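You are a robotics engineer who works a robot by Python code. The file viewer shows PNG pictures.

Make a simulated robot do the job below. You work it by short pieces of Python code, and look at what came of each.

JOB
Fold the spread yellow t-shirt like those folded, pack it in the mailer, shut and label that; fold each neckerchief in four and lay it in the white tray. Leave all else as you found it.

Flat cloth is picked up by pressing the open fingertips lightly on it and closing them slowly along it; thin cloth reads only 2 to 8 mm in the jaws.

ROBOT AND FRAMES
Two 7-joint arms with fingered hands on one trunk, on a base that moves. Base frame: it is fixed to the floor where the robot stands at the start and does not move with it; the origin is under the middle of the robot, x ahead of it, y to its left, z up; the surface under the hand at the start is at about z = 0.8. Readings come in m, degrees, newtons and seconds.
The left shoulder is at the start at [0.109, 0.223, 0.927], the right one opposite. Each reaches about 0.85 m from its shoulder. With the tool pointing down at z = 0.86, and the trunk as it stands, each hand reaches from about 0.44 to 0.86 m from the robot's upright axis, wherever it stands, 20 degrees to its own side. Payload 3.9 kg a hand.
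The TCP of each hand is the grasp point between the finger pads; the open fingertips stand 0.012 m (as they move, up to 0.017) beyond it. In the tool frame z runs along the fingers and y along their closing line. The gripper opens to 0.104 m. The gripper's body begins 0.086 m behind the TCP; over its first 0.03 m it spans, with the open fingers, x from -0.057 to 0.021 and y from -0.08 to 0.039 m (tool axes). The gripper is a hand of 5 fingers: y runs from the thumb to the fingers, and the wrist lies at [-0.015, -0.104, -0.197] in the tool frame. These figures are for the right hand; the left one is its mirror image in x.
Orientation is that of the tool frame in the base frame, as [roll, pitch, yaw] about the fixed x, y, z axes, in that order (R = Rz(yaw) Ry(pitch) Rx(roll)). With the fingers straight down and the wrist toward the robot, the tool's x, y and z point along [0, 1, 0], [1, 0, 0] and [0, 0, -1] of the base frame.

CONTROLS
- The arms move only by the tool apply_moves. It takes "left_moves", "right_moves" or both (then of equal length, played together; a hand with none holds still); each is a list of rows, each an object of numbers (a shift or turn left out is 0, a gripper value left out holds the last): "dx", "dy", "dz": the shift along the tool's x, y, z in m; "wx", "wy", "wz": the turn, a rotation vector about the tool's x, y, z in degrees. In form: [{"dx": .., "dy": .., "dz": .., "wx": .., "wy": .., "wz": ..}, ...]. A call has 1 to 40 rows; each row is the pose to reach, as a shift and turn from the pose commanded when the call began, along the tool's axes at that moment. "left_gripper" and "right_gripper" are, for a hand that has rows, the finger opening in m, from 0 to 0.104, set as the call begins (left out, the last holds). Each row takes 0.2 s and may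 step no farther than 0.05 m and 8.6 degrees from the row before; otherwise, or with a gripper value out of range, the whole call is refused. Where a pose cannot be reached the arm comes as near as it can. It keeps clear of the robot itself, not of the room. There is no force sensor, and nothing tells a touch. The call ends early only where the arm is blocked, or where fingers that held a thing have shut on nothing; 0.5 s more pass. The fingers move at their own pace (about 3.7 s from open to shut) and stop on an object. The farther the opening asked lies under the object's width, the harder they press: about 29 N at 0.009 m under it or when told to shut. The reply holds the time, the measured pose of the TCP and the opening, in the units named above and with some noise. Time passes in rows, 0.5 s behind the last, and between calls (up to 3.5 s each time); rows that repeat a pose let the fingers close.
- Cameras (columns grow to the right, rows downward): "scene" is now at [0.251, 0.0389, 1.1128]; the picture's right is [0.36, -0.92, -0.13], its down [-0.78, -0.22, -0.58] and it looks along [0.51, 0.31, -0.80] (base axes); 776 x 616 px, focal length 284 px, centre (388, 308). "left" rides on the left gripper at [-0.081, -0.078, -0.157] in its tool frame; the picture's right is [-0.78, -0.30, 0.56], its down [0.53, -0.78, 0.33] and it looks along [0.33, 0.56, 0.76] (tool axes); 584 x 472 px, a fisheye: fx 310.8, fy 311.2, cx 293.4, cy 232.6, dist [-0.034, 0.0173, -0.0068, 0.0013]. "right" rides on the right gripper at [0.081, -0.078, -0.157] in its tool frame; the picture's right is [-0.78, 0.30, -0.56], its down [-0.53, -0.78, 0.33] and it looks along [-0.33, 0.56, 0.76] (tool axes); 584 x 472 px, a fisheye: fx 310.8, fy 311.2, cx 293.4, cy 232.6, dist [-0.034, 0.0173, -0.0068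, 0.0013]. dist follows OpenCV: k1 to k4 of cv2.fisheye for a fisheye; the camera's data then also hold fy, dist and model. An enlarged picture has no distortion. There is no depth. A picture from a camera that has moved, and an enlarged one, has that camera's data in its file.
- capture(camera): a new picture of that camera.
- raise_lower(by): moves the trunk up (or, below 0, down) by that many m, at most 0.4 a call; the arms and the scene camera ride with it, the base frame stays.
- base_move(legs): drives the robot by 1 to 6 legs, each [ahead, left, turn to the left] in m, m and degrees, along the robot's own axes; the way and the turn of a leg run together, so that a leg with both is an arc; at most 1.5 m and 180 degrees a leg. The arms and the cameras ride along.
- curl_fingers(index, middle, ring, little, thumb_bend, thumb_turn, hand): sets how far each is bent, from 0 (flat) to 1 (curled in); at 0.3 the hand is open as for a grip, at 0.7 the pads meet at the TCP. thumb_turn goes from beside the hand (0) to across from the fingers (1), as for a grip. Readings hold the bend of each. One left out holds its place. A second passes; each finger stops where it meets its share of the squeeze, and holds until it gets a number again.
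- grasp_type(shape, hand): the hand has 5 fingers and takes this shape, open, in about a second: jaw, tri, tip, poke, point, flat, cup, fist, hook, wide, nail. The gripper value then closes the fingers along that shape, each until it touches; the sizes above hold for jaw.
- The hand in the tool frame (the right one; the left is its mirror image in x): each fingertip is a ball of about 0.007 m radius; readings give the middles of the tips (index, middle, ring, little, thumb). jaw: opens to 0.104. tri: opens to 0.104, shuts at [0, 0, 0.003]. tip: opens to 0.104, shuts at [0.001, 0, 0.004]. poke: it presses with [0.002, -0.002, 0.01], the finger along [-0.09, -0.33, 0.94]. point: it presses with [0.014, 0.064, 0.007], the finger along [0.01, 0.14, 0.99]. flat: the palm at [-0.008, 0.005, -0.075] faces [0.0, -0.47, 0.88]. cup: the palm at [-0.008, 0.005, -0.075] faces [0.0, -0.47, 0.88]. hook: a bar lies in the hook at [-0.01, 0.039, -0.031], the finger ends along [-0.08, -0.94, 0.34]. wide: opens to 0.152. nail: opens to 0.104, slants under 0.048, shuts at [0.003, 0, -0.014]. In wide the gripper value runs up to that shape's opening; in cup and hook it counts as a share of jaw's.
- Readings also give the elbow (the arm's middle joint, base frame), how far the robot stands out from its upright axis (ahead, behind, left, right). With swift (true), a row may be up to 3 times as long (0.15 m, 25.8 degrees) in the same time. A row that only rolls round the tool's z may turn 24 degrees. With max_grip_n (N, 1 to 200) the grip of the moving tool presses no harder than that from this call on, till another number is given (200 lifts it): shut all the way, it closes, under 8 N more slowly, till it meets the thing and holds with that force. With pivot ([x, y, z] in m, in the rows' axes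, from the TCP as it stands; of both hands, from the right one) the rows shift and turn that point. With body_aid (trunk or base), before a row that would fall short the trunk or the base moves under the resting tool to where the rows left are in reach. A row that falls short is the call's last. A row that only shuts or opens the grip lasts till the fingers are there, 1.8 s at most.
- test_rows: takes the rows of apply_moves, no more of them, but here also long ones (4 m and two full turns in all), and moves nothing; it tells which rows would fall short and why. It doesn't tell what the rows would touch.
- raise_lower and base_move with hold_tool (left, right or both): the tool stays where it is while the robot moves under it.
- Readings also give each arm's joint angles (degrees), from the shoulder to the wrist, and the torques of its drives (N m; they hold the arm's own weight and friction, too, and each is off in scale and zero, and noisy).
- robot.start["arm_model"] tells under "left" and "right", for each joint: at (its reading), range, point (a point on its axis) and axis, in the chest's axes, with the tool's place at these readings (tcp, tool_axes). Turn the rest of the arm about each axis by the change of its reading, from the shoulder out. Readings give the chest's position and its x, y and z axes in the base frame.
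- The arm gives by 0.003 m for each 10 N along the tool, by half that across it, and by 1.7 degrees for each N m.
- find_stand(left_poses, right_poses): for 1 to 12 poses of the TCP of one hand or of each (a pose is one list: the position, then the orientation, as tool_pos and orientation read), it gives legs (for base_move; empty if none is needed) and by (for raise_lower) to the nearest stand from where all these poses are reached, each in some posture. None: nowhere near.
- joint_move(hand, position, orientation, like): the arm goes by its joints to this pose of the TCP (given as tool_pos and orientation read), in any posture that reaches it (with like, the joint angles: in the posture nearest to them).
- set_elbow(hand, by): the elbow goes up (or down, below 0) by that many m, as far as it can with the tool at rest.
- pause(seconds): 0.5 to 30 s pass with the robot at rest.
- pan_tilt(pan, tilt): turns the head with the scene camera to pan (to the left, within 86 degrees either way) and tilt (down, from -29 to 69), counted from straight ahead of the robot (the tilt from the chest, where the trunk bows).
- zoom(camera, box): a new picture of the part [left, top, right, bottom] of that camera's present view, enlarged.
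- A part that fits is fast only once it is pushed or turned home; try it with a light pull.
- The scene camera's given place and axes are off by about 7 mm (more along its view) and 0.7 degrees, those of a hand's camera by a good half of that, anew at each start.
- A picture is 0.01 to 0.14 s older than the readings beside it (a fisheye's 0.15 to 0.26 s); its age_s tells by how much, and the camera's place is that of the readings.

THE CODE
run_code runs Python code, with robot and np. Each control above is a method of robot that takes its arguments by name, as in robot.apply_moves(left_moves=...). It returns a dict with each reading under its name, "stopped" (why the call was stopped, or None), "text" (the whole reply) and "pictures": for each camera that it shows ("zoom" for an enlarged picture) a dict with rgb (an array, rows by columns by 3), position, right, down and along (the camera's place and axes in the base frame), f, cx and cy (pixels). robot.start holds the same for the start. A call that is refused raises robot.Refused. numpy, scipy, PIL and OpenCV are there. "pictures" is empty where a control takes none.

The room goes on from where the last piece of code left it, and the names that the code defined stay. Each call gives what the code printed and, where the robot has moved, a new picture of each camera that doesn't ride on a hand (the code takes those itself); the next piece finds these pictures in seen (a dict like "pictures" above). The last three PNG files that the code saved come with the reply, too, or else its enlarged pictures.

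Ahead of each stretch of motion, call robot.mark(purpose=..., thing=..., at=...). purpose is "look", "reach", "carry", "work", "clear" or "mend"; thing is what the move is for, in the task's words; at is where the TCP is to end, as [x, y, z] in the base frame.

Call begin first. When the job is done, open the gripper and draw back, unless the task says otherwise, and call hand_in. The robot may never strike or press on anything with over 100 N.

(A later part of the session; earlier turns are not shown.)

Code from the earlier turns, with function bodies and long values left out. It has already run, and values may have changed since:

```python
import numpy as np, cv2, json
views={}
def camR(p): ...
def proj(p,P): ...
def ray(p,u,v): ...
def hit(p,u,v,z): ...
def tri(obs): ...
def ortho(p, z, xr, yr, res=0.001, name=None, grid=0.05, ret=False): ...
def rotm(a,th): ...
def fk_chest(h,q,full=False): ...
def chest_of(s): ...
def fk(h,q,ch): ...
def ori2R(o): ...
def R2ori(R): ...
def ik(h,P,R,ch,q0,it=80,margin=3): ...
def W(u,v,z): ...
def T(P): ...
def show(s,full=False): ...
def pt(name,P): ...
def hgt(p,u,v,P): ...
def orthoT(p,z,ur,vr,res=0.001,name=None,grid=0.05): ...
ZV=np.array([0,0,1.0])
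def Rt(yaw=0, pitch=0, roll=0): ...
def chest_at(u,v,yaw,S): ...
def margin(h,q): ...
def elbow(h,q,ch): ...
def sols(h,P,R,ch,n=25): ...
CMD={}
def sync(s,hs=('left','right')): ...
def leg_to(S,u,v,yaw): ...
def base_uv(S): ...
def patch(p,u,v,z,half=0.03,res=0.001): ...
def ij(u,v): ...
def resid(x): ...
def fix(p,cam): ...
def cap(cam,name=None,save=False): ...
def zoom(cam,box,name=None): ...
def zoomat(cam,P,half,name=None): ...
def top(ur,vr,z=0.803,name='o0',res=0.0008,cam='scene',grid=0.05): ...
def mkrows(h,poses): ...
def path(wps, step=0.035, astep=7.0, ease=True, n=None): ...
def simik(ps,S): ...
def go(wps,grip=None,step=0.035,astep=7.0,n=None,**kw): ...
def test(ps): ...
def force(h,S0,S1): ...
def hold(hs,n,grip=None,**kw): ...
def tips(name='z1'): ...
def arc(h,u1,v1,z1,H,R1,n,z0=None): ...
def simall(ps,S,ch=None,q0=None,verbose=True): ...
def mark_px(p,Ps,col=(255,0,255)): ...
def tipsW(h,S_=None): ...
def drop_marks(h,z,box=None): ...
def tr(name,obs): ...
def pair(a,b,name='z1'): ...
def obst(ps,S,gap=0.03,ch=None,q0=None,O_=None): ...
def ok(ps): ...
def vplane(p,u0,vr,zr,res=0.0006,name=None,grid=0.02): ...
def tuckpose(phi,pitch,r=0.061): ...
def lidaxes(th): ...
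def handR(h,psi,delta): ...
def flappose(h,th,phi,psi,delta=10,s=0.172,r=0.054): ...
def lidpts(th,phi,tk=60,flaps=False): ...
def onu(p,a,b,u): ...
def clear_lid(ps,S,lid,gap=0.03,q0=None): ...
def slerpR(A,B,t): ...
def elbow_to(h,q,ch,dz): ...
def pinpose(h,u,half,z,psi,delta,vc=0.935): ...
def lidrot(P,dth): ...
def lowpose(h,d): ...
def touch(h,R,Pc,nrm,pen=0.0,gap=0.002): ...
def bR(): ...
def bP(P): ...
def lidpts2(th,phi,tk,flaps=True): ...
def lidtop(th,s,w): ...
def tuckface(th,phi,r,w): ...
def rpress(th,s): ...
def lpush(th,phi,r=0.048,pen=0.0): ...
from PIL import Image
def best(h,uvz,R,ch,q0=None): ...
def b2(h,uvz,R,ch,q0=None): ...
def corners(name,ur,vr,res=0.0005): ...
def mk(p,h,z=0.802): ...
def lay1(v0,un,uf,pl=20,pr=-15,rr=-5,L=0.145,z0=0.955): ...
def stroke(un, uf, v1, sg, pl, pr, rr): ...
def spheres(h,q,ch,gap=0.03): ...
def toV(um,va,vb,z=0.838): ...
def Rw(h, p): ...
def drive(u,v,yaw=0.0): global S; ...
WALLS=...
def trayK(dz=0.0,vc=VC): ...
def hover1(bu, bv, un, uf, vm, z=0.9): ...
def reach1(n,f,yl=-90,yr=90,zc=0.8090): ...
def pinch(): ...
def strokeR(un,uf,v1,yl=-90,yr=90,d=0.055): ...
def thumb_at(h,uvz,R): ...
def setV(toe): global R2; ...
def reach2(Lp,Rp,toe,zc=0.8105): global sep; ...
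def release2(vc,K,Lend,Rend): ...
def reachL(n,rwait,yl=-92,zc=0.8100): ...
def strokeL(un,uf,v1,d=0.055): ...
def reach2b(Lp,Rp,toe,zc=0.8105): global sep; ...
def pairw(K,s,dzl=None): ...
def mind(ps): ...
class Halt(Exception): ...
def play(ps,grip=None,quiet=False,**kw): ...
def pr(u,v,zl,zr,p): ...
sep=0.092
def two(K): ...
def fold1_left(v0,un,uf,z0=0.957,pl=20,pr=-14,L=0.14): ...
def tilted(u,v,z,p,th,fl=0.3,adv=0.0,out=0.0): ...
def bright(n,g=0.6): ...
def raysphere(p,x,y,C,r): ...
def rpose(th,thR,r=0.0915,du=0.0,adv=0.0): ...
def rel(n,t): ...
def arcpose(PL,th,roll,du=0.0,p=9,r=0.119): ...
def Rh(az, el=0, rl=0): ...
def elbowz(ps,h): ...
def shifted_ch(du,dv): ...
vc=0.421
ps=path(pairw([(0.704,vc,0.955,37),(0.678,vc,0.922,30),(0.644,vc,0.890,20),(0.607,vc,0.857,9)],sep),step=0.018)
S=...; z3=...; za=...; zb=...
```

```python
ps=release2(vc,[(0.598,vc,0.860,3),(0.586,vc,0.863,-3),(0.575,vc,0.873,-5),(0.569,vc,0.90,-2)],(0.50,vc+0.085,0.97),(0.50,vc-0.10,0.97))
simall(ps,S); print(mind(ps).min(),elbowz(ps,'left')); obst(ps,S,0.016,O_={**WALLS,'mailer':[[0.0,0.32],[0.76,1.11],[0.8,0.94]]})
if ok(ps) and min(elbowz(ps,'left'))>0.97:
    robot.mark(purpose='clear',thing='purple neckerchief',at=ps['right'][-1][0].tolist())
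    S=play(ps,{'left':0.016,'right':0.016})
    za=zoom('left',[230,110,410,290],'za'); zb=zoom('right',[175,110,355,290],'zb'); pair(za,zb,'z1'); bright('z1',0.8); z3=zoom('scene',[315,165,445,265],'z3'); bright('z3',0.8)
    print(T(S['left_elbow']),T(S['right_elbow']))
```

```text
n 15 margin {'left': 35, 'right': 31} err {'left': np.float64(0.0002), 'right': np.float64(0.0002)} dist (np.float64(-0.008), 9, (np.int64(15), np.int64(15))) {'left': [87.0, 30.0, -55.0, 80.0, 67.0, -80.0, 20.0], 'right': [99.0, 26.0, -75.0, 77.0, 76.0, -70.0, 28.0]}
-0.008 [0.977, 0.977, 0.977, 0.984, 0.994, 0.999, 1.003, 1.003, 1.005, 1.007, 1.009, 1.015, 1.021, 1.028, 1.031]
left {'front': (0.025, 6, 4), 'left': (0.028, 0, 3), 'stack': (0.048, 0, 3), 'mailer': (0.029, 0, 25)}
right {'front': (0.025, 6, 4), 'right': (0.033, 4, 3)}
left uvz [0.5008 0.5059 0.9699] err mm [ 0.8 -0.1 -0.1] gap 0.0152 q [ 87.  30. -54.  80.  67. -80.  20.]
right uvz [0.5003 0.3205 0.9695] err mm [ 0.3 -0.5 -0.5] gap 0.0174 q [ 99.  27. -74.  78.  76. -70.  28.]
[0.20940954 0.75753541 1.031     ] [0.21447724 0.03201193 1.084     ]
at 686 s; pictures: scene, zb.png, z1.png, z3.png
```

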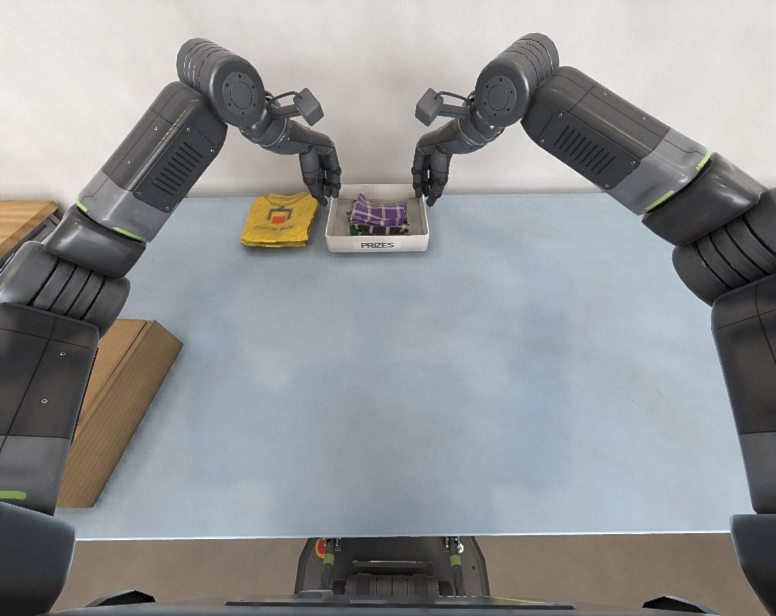

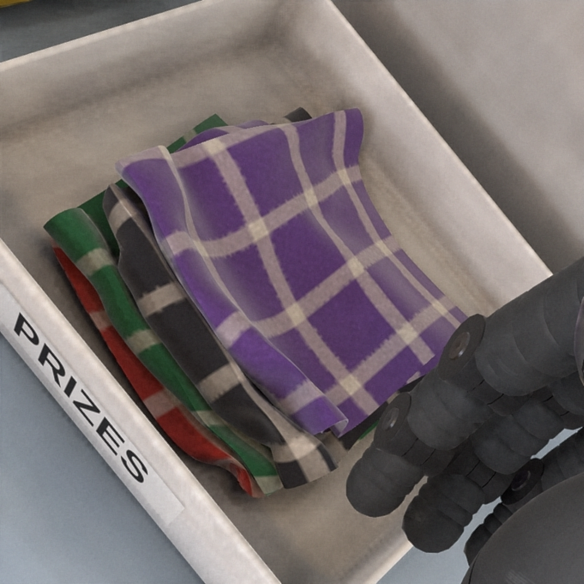

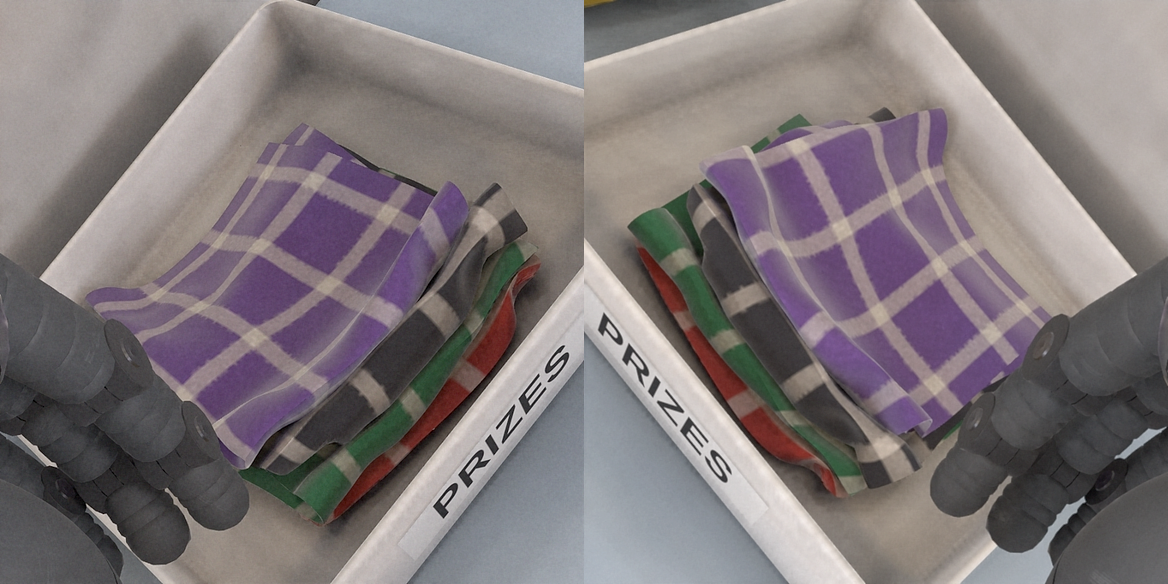

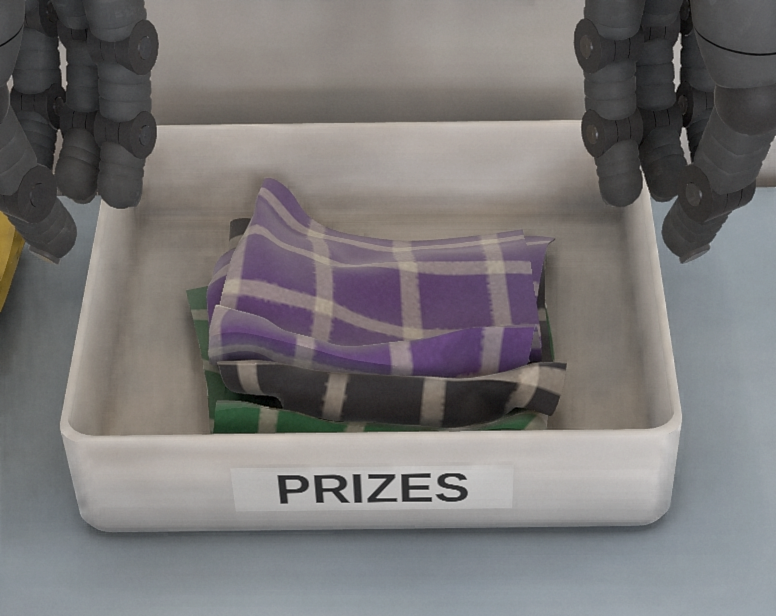

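```python
tr('ridge 2',[(za,315,383),(zb,180,240),(z3,306,338)])
tr('ridge 3',[(za,376,305),(zb,240,318),(z3,401,342)])
tr('ridge right end',[(za,447,180),(zb,345,418),(z3,532,324)])
tr('near-left',[(za,243,470),(zb,117,164),(z3,210,352)])
tr('far-left',[(za,88,297),(zb,357,109),(z3,268,179)])
tr('x 2,1',[(za,256,335),(zb,256,232),(z3,323,308)])
tr('x 3,1',[(za,338,290),(zb,295,313),(z3,411,333)])
tr('x 3,2',[(za,262,247),(zb,355,268),(z3,407,268)])
tr('x 4,2',[(za,313,181),(zb,406,334),(z3,497,267)])
tr('far-right outer',[(za,268,143),(z3,523,230)])
tr('far-right inner',[(za,303,123),(z3,555,238)])
tr('black roll',[(za,360,375),(zb,178,288),(z3,338,375)])
```

```text
ridge 2 [0.5862 0.4444 0.8506] [0.0019 0.0015 0.0005]
ridge 3 [0.588  0.407  0.8473] [0.0011 0.0009 0.0004]
ridge right end [0.5964 0.3528 0.8494] [0.0003 0.0009 0.001 ]
near-left [0.5927 0.4859 0.84  ] [0.0014 0.0013 0.0011]
far-left [0.7309 0.4698 0.8305] [0.0014 0.0009 0.0005]
x 2,1 [0.6353 0.44   0.8298] [0.0004 0.0006 0.001 ]
x 3,1 [0.6259 0.4027 0.8231] [0.0033 0.0029 0.001 ]
x 3,2 [0.6687 0.4046 0.8258] [0.0012 0.0011 0.0009]
x 4,2 [0.6701 0.3661 0.8247] [0.0008 0.0003 0.0008]
far-right outer [0.724  0.3524 0.8076] [0.0008 0.0008]
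far-right inner [0.7078 0.3384 0.814 ] [0.0007 0.0007]
black roll [0.5798 0.4317 0.8383] [0.0012 0.0013 0.0007]
at 686 s; pictures: none, as the robot has not moved
```

```python
tr('ridge left top',[(za,222,420),(zb,163,148),(z3,218,307)])
vp=0.419
down=path(pairw([(0.575,vp,0.915,-2),(0.588,vp,0.872,-5),(0.588,vp,0.8335,-5)],sep+0.002),step=0.024)
old=dict(CMD)
for h in down: CMD[h]=down[h][-1]
wp=pairw([(0.588,vp,0.872,-5),(0.57,vp,0.925,-2)],sep+0.002); wp['left'].append((W(0.43,vc+0.10,1.0),Rt(-25,0,-6))); wp['right'].append((W(0.43,vc-0.13,1.0),Rt(25,0,6)))
up=path(wp,step=0.03); CMD.update(old)
al={h:down[h]+[down[h][-1]]*2+up[h] for h in down}
simall(al,S); print(mind(al).min(),elbowz(al,'left')); obst(al,S,0.016,O_={**WALLS,'mailer':[[0.0,0.32],[0.76,1.11],[0.8,0.94]]}); print(ok(al))
for h in down: P,R=down[h][-1]; print(h,np.round(T(P+np.array(S[h+'_fingertips'])@R.T),3).tolist())
```

```text
ridge left top [0.605  0.4789 0.8534] [0.002  0.0015 0.0022]
n 22 margin {'left': 28, 'right': 28} err {'left': np.float64(0.0002), 'right': np.float64(0.0002)} dist (np.float64(-0.006), 14, (np.int64(15), np.int64(15))) {'left': [87.0, 38.0, -51.0, 98.0, 71.0, -87.0, 29.0], 'right': [101.0, 37.0, -72.0, 96.0, 78.0, -75.0, 36.0]}
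-0.006 [1.032, 1.031, 1.028, 1.023, 1.017, 1.014, 1.008, 0.996, 0.991, 0.991, 0.991, 0.998, 1.011, 1.018, 1.021, 1.027, 1.031, 1.035, 1.037, 1.037, 1.036, 1.035]
left {'front': (0.021, 10, 5), 'left': (0.02, 8, 8), 'stack': (0.043, 10, 8), 'mailer': (0.048, 0, 25)}
right {'front': (0.021, 10, 5), 'right': (0.021, 8, 8)}
True
left [[0.6, 0.454, 0.83], [0.605, 0.469, 0.827], [0.612, 0.486, 0.827], [0.617, 0.5, 0.836], [0.573, 0.469, 0.831]]
right [[0.601, 0.385, 0.83], [0.606, 0.369, 0.827], [0.61, 0.353, 0.828], [0.618, 0.337, 0.836], [0.573, 0.369, 0.83]]
at 686 s; pictures: scene
```

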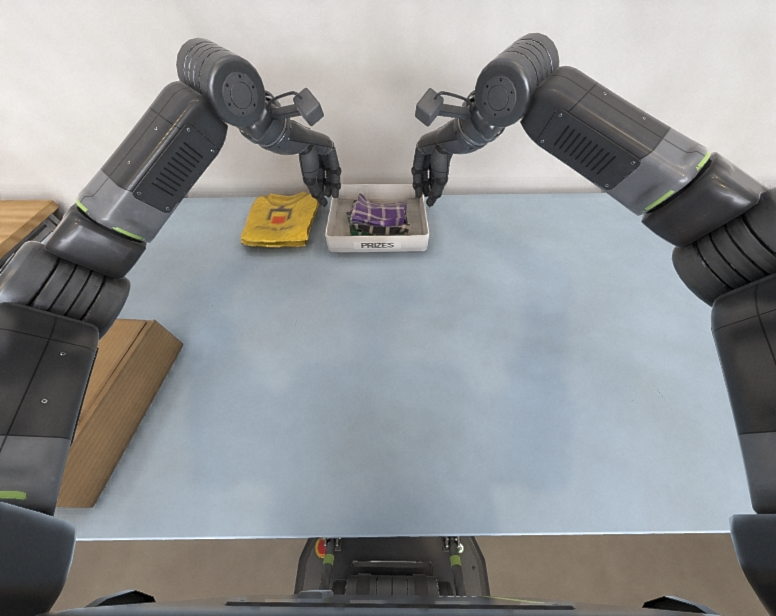

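```python
down=path(pairw([(0.577,vp,0.915,-2),(0.590,vp,0.872,-4),(0.589,vp,0.8325,-4)],sep+0.002),step=0.024)
if ok(down):
    robot.mark(purpose='work',thing='purple neckerchief',at=down['right'][-1][0].tolist())
    S=play(down,{'left':0.002,'right':0.002})
    za=zoom('left',[180,60,500,380],'za'); zb=zoom('right',[80,60,400,380],'zb'); pair(za,zb,'z1'); bright('z1',0.8); z3=zoom('scene',[315,160,445,270],'z3'); bright('z3',0.8)
    print(T(S['left_elbow']))
```

```text
left uvz [0.5895 0.4642 0.8328] err mm [ 0.5 -0.3  0.3] gap 0.0 q [ 80.  14. -57.  49.  63. -60.  13.]
right uvz [0.5895 0.3734 0.8321] err mm [ 0.5 -0.1 -0.4] gap 0.0 q [ 88.   7. -75.  41.  74. -53.  18.]
[0.2302228  0.67258361 0.99      ]
at 689 s; pictures: scene, zb.png, z1.png, z3.png
```

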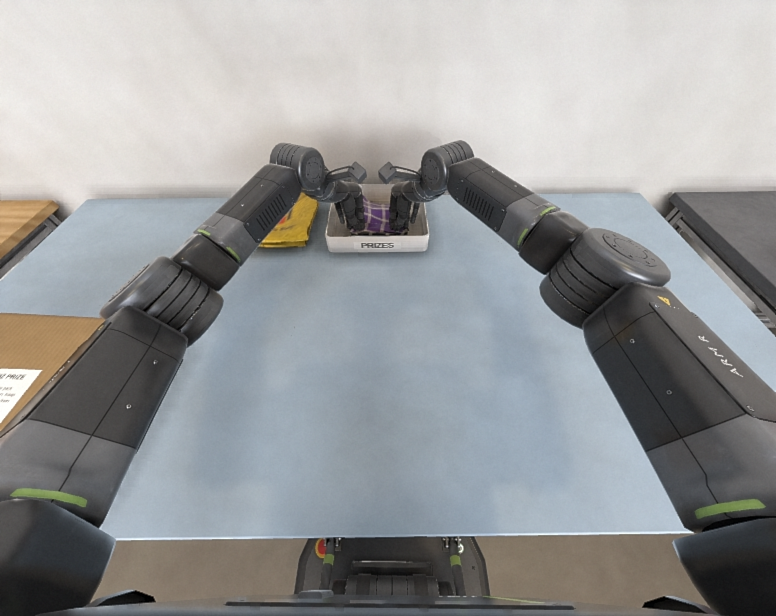

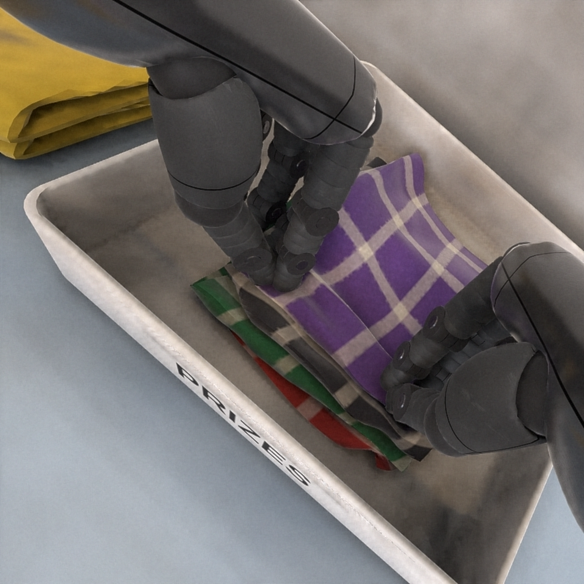

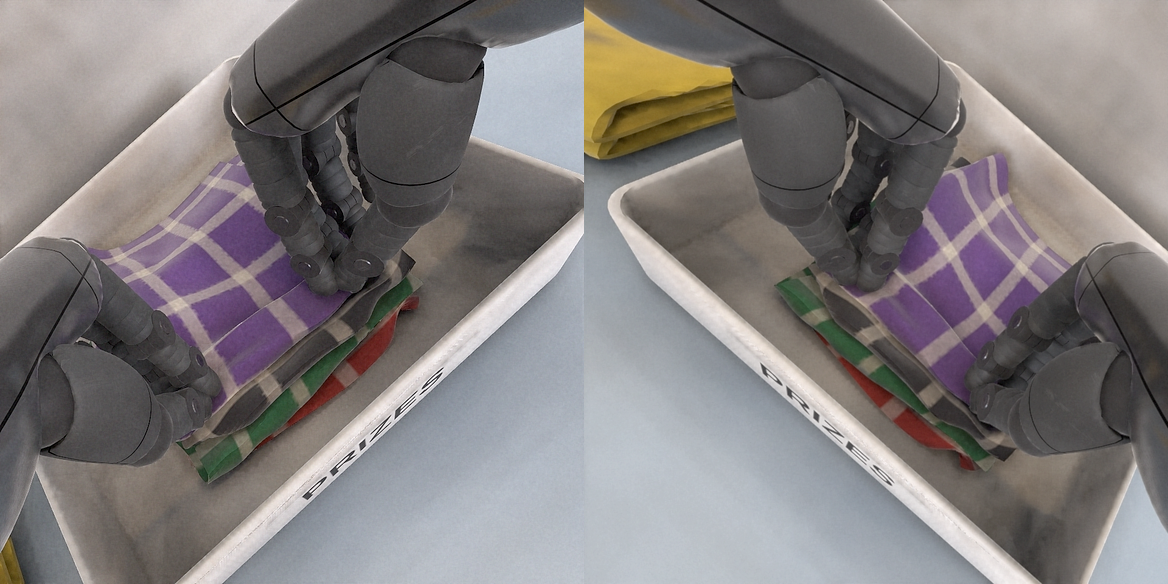

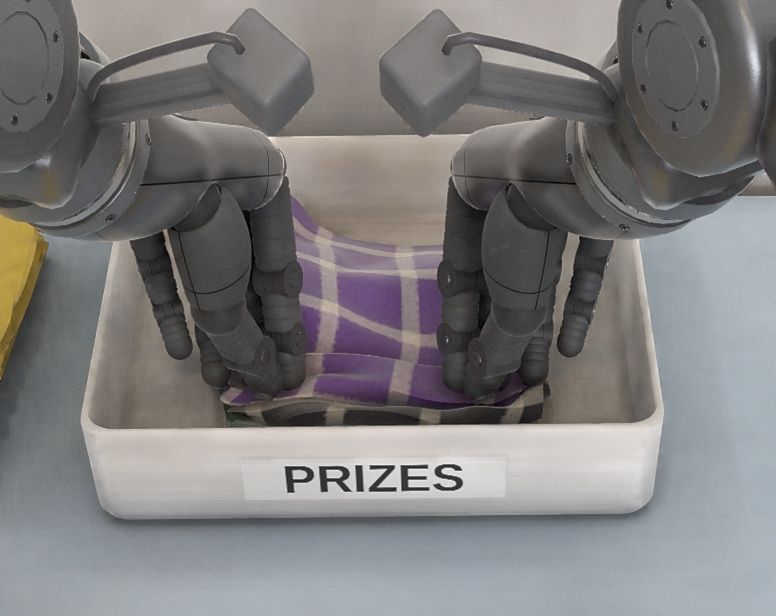

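```python
pr=path(pairw([(0.589,vp,0.8285,-4)],sep+0.002),n=1)
robot.mark(purpose='work',thing='purple neckerchief',at=pr['right'][-1][0].tolist())
S=play(pr)
wp=pairw([(0.589,vp,0.872,-4),(0.57,vp,0.93,-1)],sep+0.004); wp['left'].append((W(0.43,vc+0.10,1.0),Rt(-25,2,-6))); wp['right'].append((W(0.43,vc-0.15,1.0),Rt(25,2,6)))
up=path(wp,step=0.03)
simall(up,S); print(mind(up).min(),elbowz(up,'left')); obst(up,S,0.03,O_={**WALLS,'mailer':[[0.0,0.32],[0.76,1.11],[0.8,0.94]]})
if ok(up) and min(elbowz(up,'left'))>0.97:
    robot.mark(purpose='clear',thing='purple neckerchief',at=up['right'][-1][0].tolist())
    S=play(up,{'left':0.08,'right':0.08})
    a=cap('left','hl'); b=cap('right','hr'); pair(a,b,'z2'); z3=zoom('scene',[315,165,445,265],'z3'); bright('z3',0.8)
    print(T(S['left_elbow']))
```

```text
left uvz [0.5891 0.4646 0.8291] err mm [0.1 0.1 0.6] gap 0.0 q [ 80.  14. -57.  49.  62. -60.  13.]
right uvz [0.589  0.3741 0.8294] err mm [-0.   0.6  0.9] gap 0.0 q [ 88.   7. -75.  41.  74. -52.  19.]
n 11 margin {'left': 30, 'right': 29} err {'left': np.float64(0.0002), 'right': np.float64(0.0002)} dist (np.float64(-0.005), 0, (np.int64(15), np.int64(15))) {'left': [86.0, 39.0, -51.0, 99.0, 70.0, -85.0, 29.0], 'right': [99.0, 41.0, -71.0, 98.0, 78.0, -74.0, 34.0]}
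-0.005 [0.995, 1.008, 1.017, 1.022, 1.027, 1.031, 1.033, 1.035, 1.035, 1.034, 1.033]
left {'front': (0.023, 0, 5), 'left': (0.025, 0, 3), 'stack': (0.045, 0, 8), 'mailer': (0.048, 10, 25)}
right {'front': (0.023, 0, 5), 'right': (0.026, 0, 3)}
left uvz [0.4303 0.5209 1.    ] err mm [ 0.3 -0.1  0. ] gap 0.0812 q [ 86.  39. -51.  99.  70. -85.  29.]
right uvz [0.4296 0.271  0.9996] err mm [-0.4  0.  -0.4] gap 0.0809 q [100.  41. -72.  98.  78. -73.  34.]
[0.18176369 0.8030624  1.031     ]
at 692 s; pictures: scene, z2.png, z3.png
```

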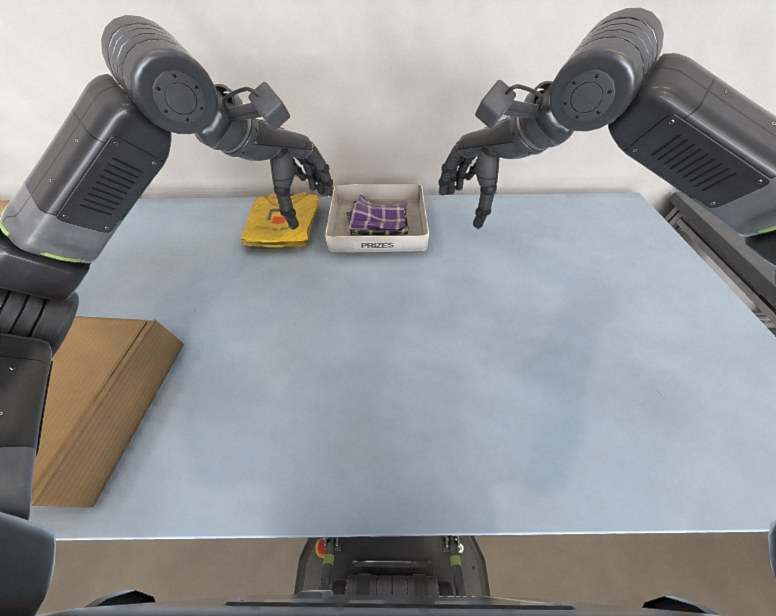

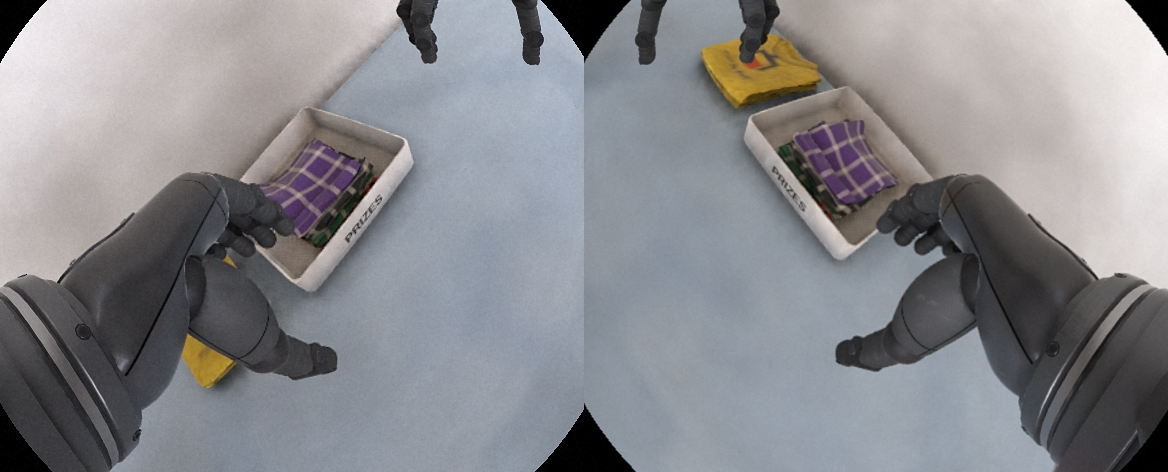

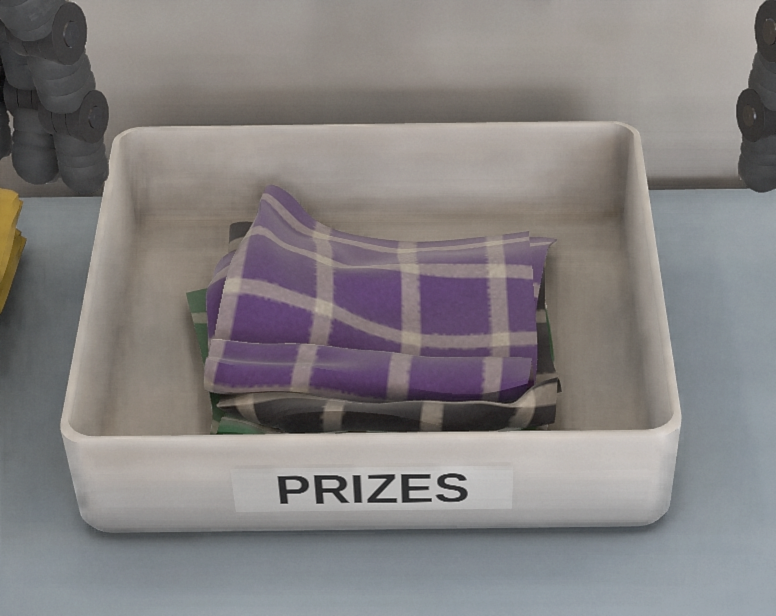

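```python
za=zoom('left',[230,110,410,290],'za'); zb=zoom('right',[160,80,340,260],'zb'); pair(za,zb,'z1'); bright('z1',0.8)
p=cap('scene'); C=T(np.asarray(p['position'])); print('cam',C,base_uv(S))
c,r=spheres('left',np.array(S['left_joint angles']),chest_of(S),0.08); c=T(c); r=r+0.02
c=np.vstack([c,[c[-1]+np.array([-0.02,-0.04,0.02])]]); r=np.r_[r,0.09]
def vis(C,c,Pt):
    d=Pt-C; t=np.clip(((c-C)@d)/(d@d),0,1); return round(float((np.linalg.norm(C+t[:,None]*d-c,axis=1)-r).min()),3)
B=np.array([*base_uv(S)[:2],0])
for back,turn in ((0,0),(0.25,0),(0.25,30),(0.3,45),(0.3,60)):
    Q=rotm(ZV,np.radians(turn)); f=lambda X:(np.atleast_2d(X)-B)@Q.T+B-np.array([back,0,0])
    print(back,turn,[vis(f(C)[0],f(c),np.array(P_)) for P_ in ((0.0,1.16,0.82),(0.1,1.16,0.82),(0.15,0.95,0.88),(0.05,0.85,0.88))])
print([k for k in views])
```

```text
cam [0.01475959 0.39020291 1.27371253] [-0.1335  0.3898 -0.3   ]
0 0 [-0.036, -0.039, -0.057, -0.037]
0.25 0 [-0.056, -0.056, -0.022, 0.017]
0.25 30 [0.031, 0.032, -0.009, 0.006]
0.3 45 [0.001, -0.021, 0.084, 0.102]
0.3 60 [0.07, 0.099, 0.158, 0.17]
['s0', 's1', 'z1', 'z2', 'z3', 'l0', 'r0', 's2', 'box_a', 'lab_a', 'tray_a', 'shirt_a', 'l1', 'r1', 's3', 'box_b', 's4', 'l2', 'r2', 's4z', 'o0_src', 'l3', 'r3', 'o1_src', 'lab_b', 'shirt_in', 'lab_c', 'lab_l', 'tray_b', 'tray_c', 'legs', 'sc', 'hl', 'hr', 'za', 'zb', 'za2', 'zb2', 'za1', 'zb3', 'z4']
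at 692 s; pictures: za.png, zb.png, z1.png
```

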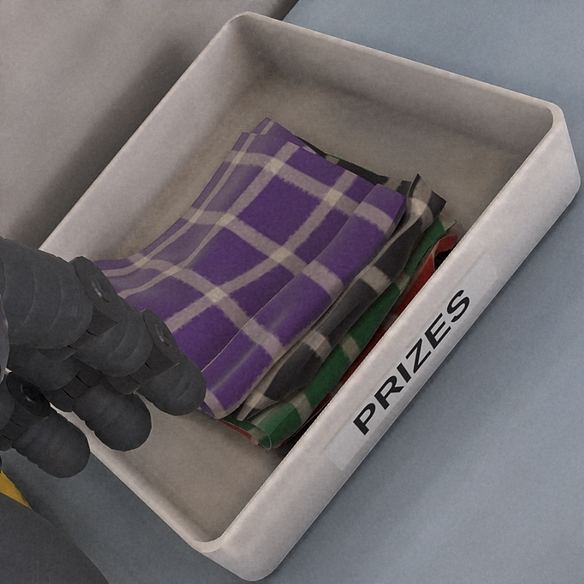

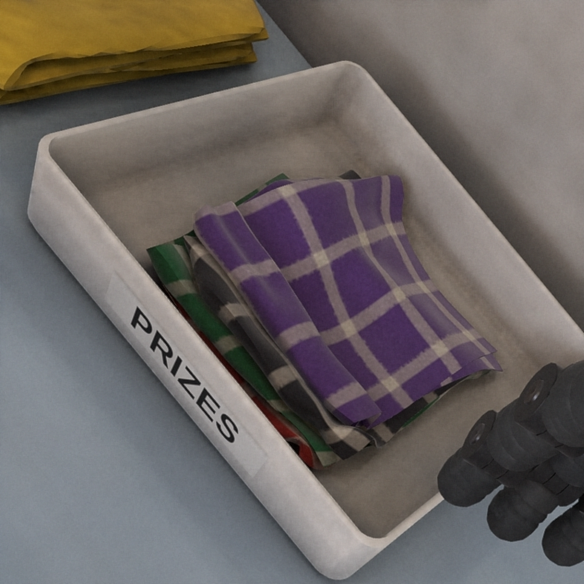

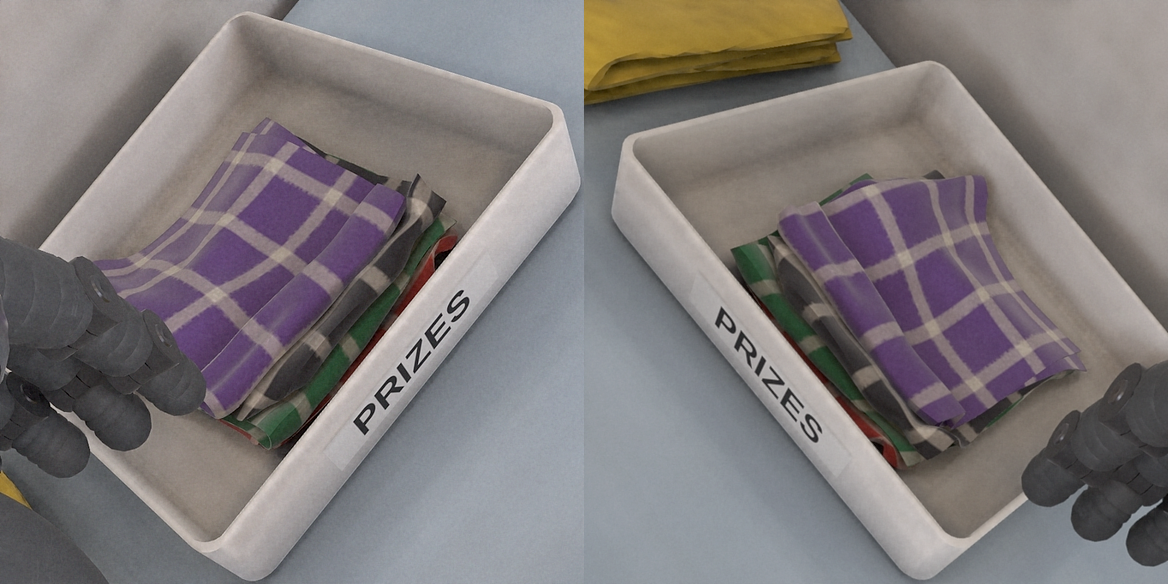

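```python
print('start base',np.round(T([0,0,0]),3))
robot.mark(purpose='clear',thing='mailer',at=W(0.04,0.78,1.0).tolist())
drive(-0.385,0.39,30)
p=cap('scene','fin',save=True)
Image.fromarray(views['lab_a']['rgb']).save('z2.png')
print(proj(p,np.array([W(0.05,1.16,0.81),W(0.15,0.95,0.88)])))
```

```text
start base [-0.325  0.048  0.   ]
None [-0.384  0.39  29.8  ] 29.8 694.8
left [0.0363 0.7884 1.0002] 0.0812
right [0.162  0.5723 0.9996] 0.0809
[[218.32091112 224.2227777 ]
 [298.75140009 204.07713479]]
at 695 s; pictures: scene, fin.png, z2.png
```

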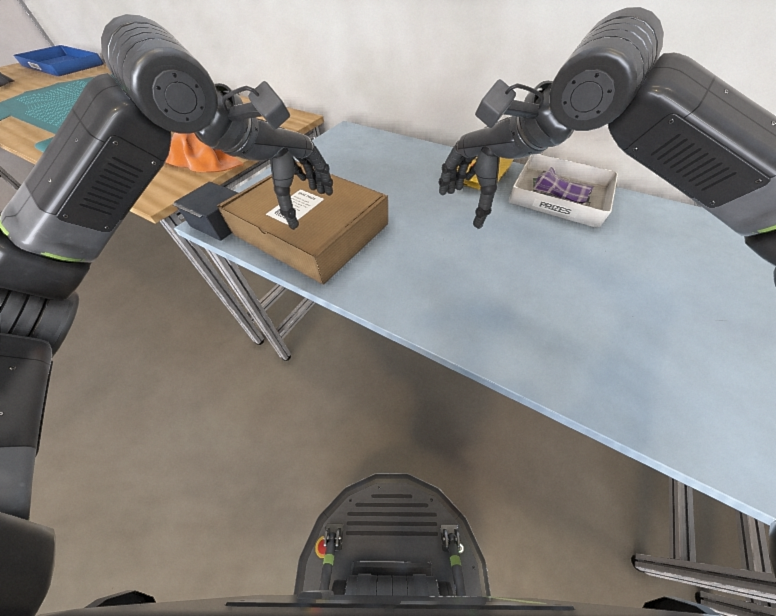

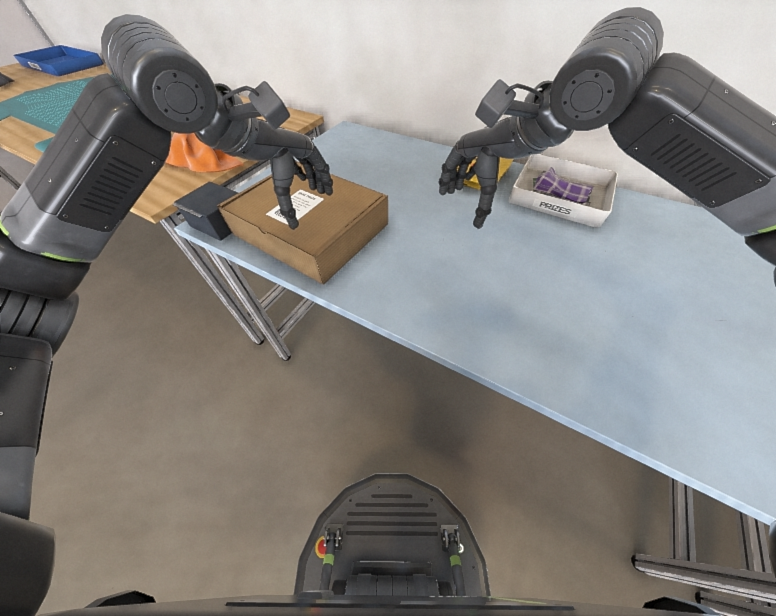

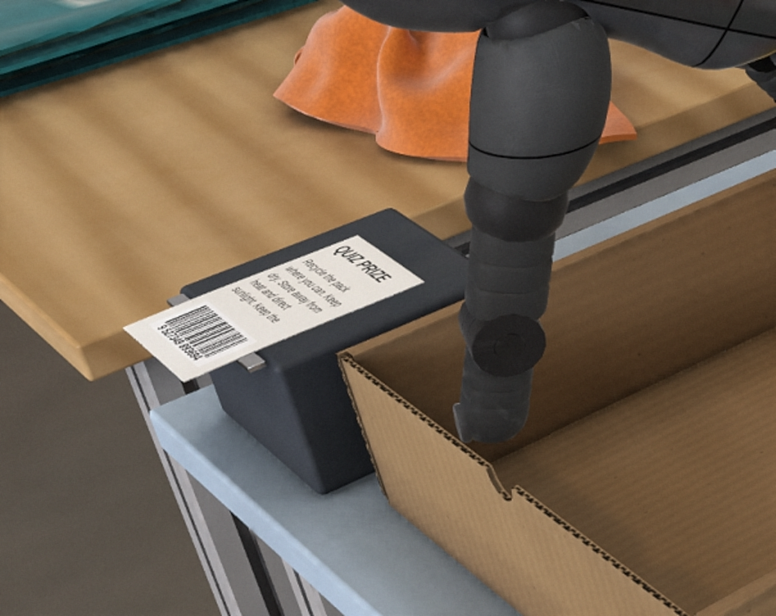

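```python
z=zoom('scene',[160,150,400,300],'z1')
zh=zoom('scene',[165,170,265,255],'z3')
def onplane(p,x,y,zz):
    d=ray(p,x,y); o=np.asarray(p['position']); return np.round(T(o+d*(zz-o[2])/d[2]),3)
print('start: holder foot',onplane(views['lab_a'],323,492,0.80),'table corner',onplane(views['lab_a'],150,411,0.80))
a=cap('left','hl'); b=cap('right','hr'); pair(a,b,'z2')
```

```text
start: holder foot [0.015 1.117 0.8  ] table corner [-0.012  1.262  0.8  ]
at 695 s; pictures: z1.png, z3.png, z2.png
```

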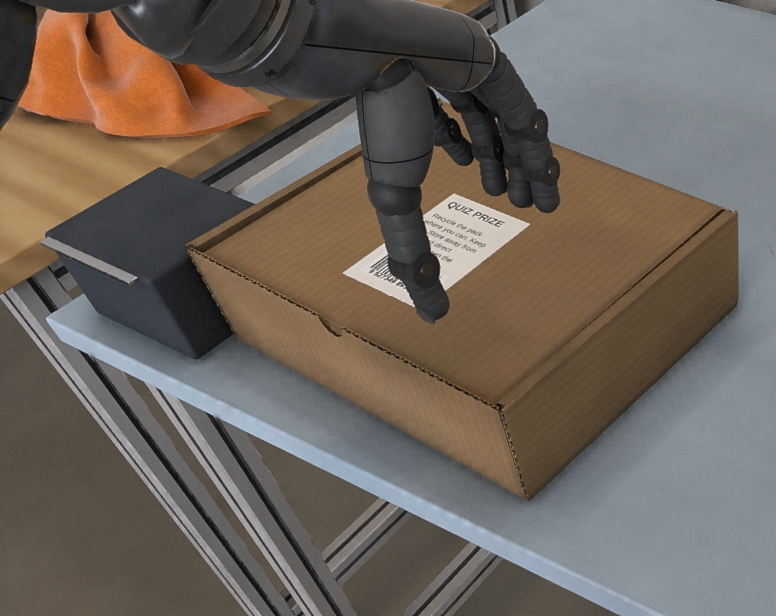

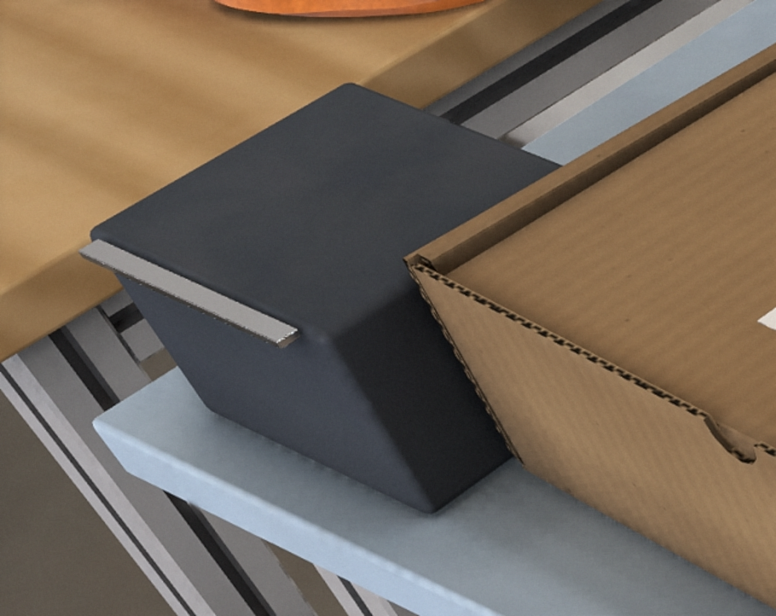

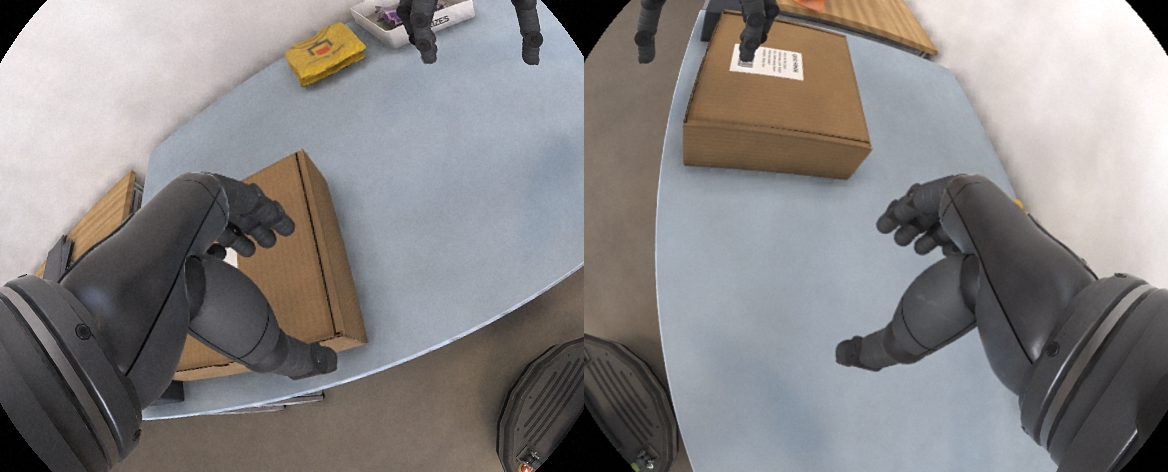

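```python
print('now: holder foot',onplane(zh,432,514,0.80),'table corner',onplane(zh,93,424,0.80),'holder far foot',onplane(zh,210,410,0.80))
print('start far foot',onplane(views['lab_a'],224,418,0.80))
zt=zoom('scene',[450,140,630,240],'z1')
zs=zoom('left',[270,0,480,110],'z3')
print('tray feet',onplane(zt,262,285,0.80),onplane(zt,650,395,0.80))
Image.fromarray(views['s0']['rgb']).save('z2.png')
```

```text
now: holder foot [0.014 1.115 0.8  ] table corner [-0.013  1.262  0.8  ] holder far foot [0.013 1.232 0.8  ]
start far foot [0.01  1.224 0.8  ]
tray feet [0.626 0.555 0.8  ] [0.62  0.305 0.8  ]
at 695 s; pictures: z1.png, z3.png, z2.png
```

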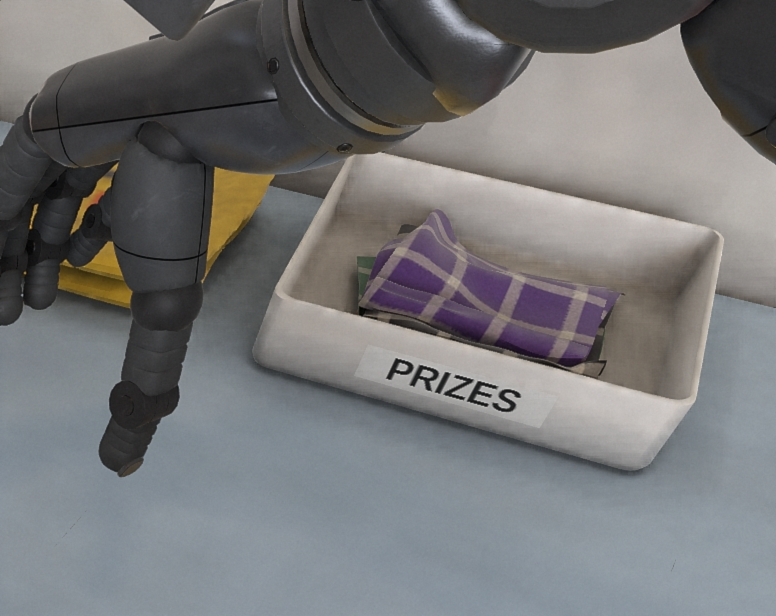

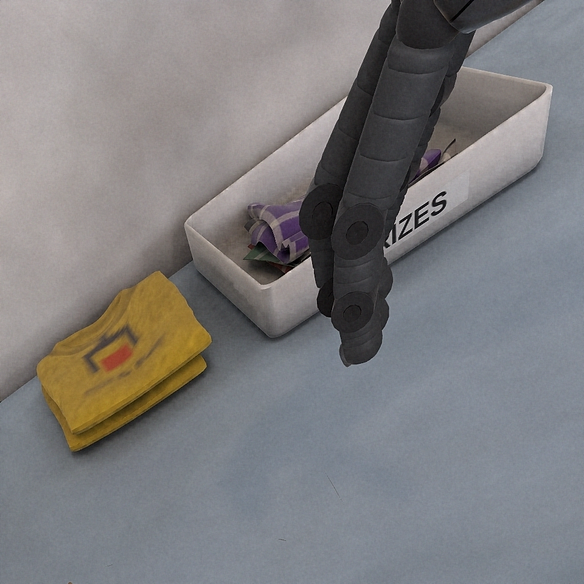

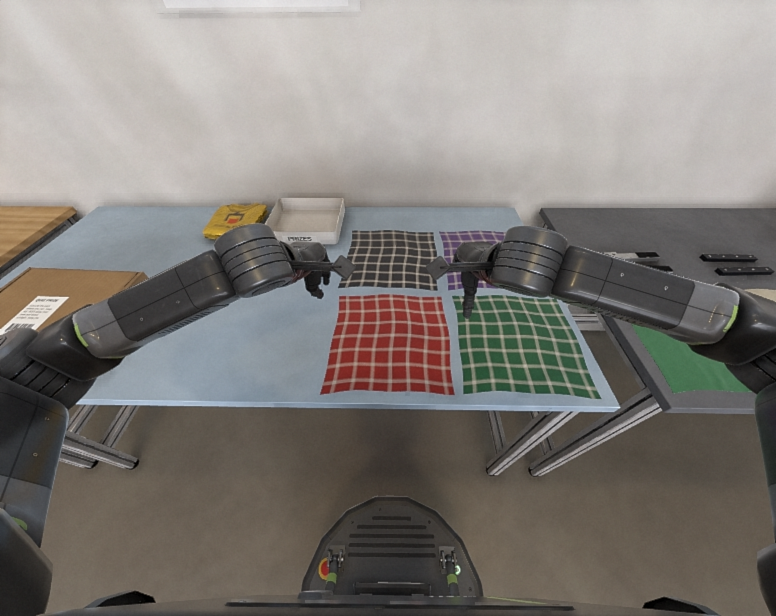

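```python
print('tray front rim corners',onplane(zt,278,293,0.848),onplane(zt,693,400,0.848),'expected (0.531,0.539),(0.531,0.298)')
print(S['left_finger_gap'],S['right_finger_gap'],S['clock'])
```

```text
tray front rim corners [0.532 0.535 0.848] [0.538 0.3   0.848] expected (0.531,0.539),(0.531,0.298)
0.0812 0.0809 694.8
at 695 s; pictures: none, as the robot has not moved
```

Request:
hand_in()

```text
Handed in.
```

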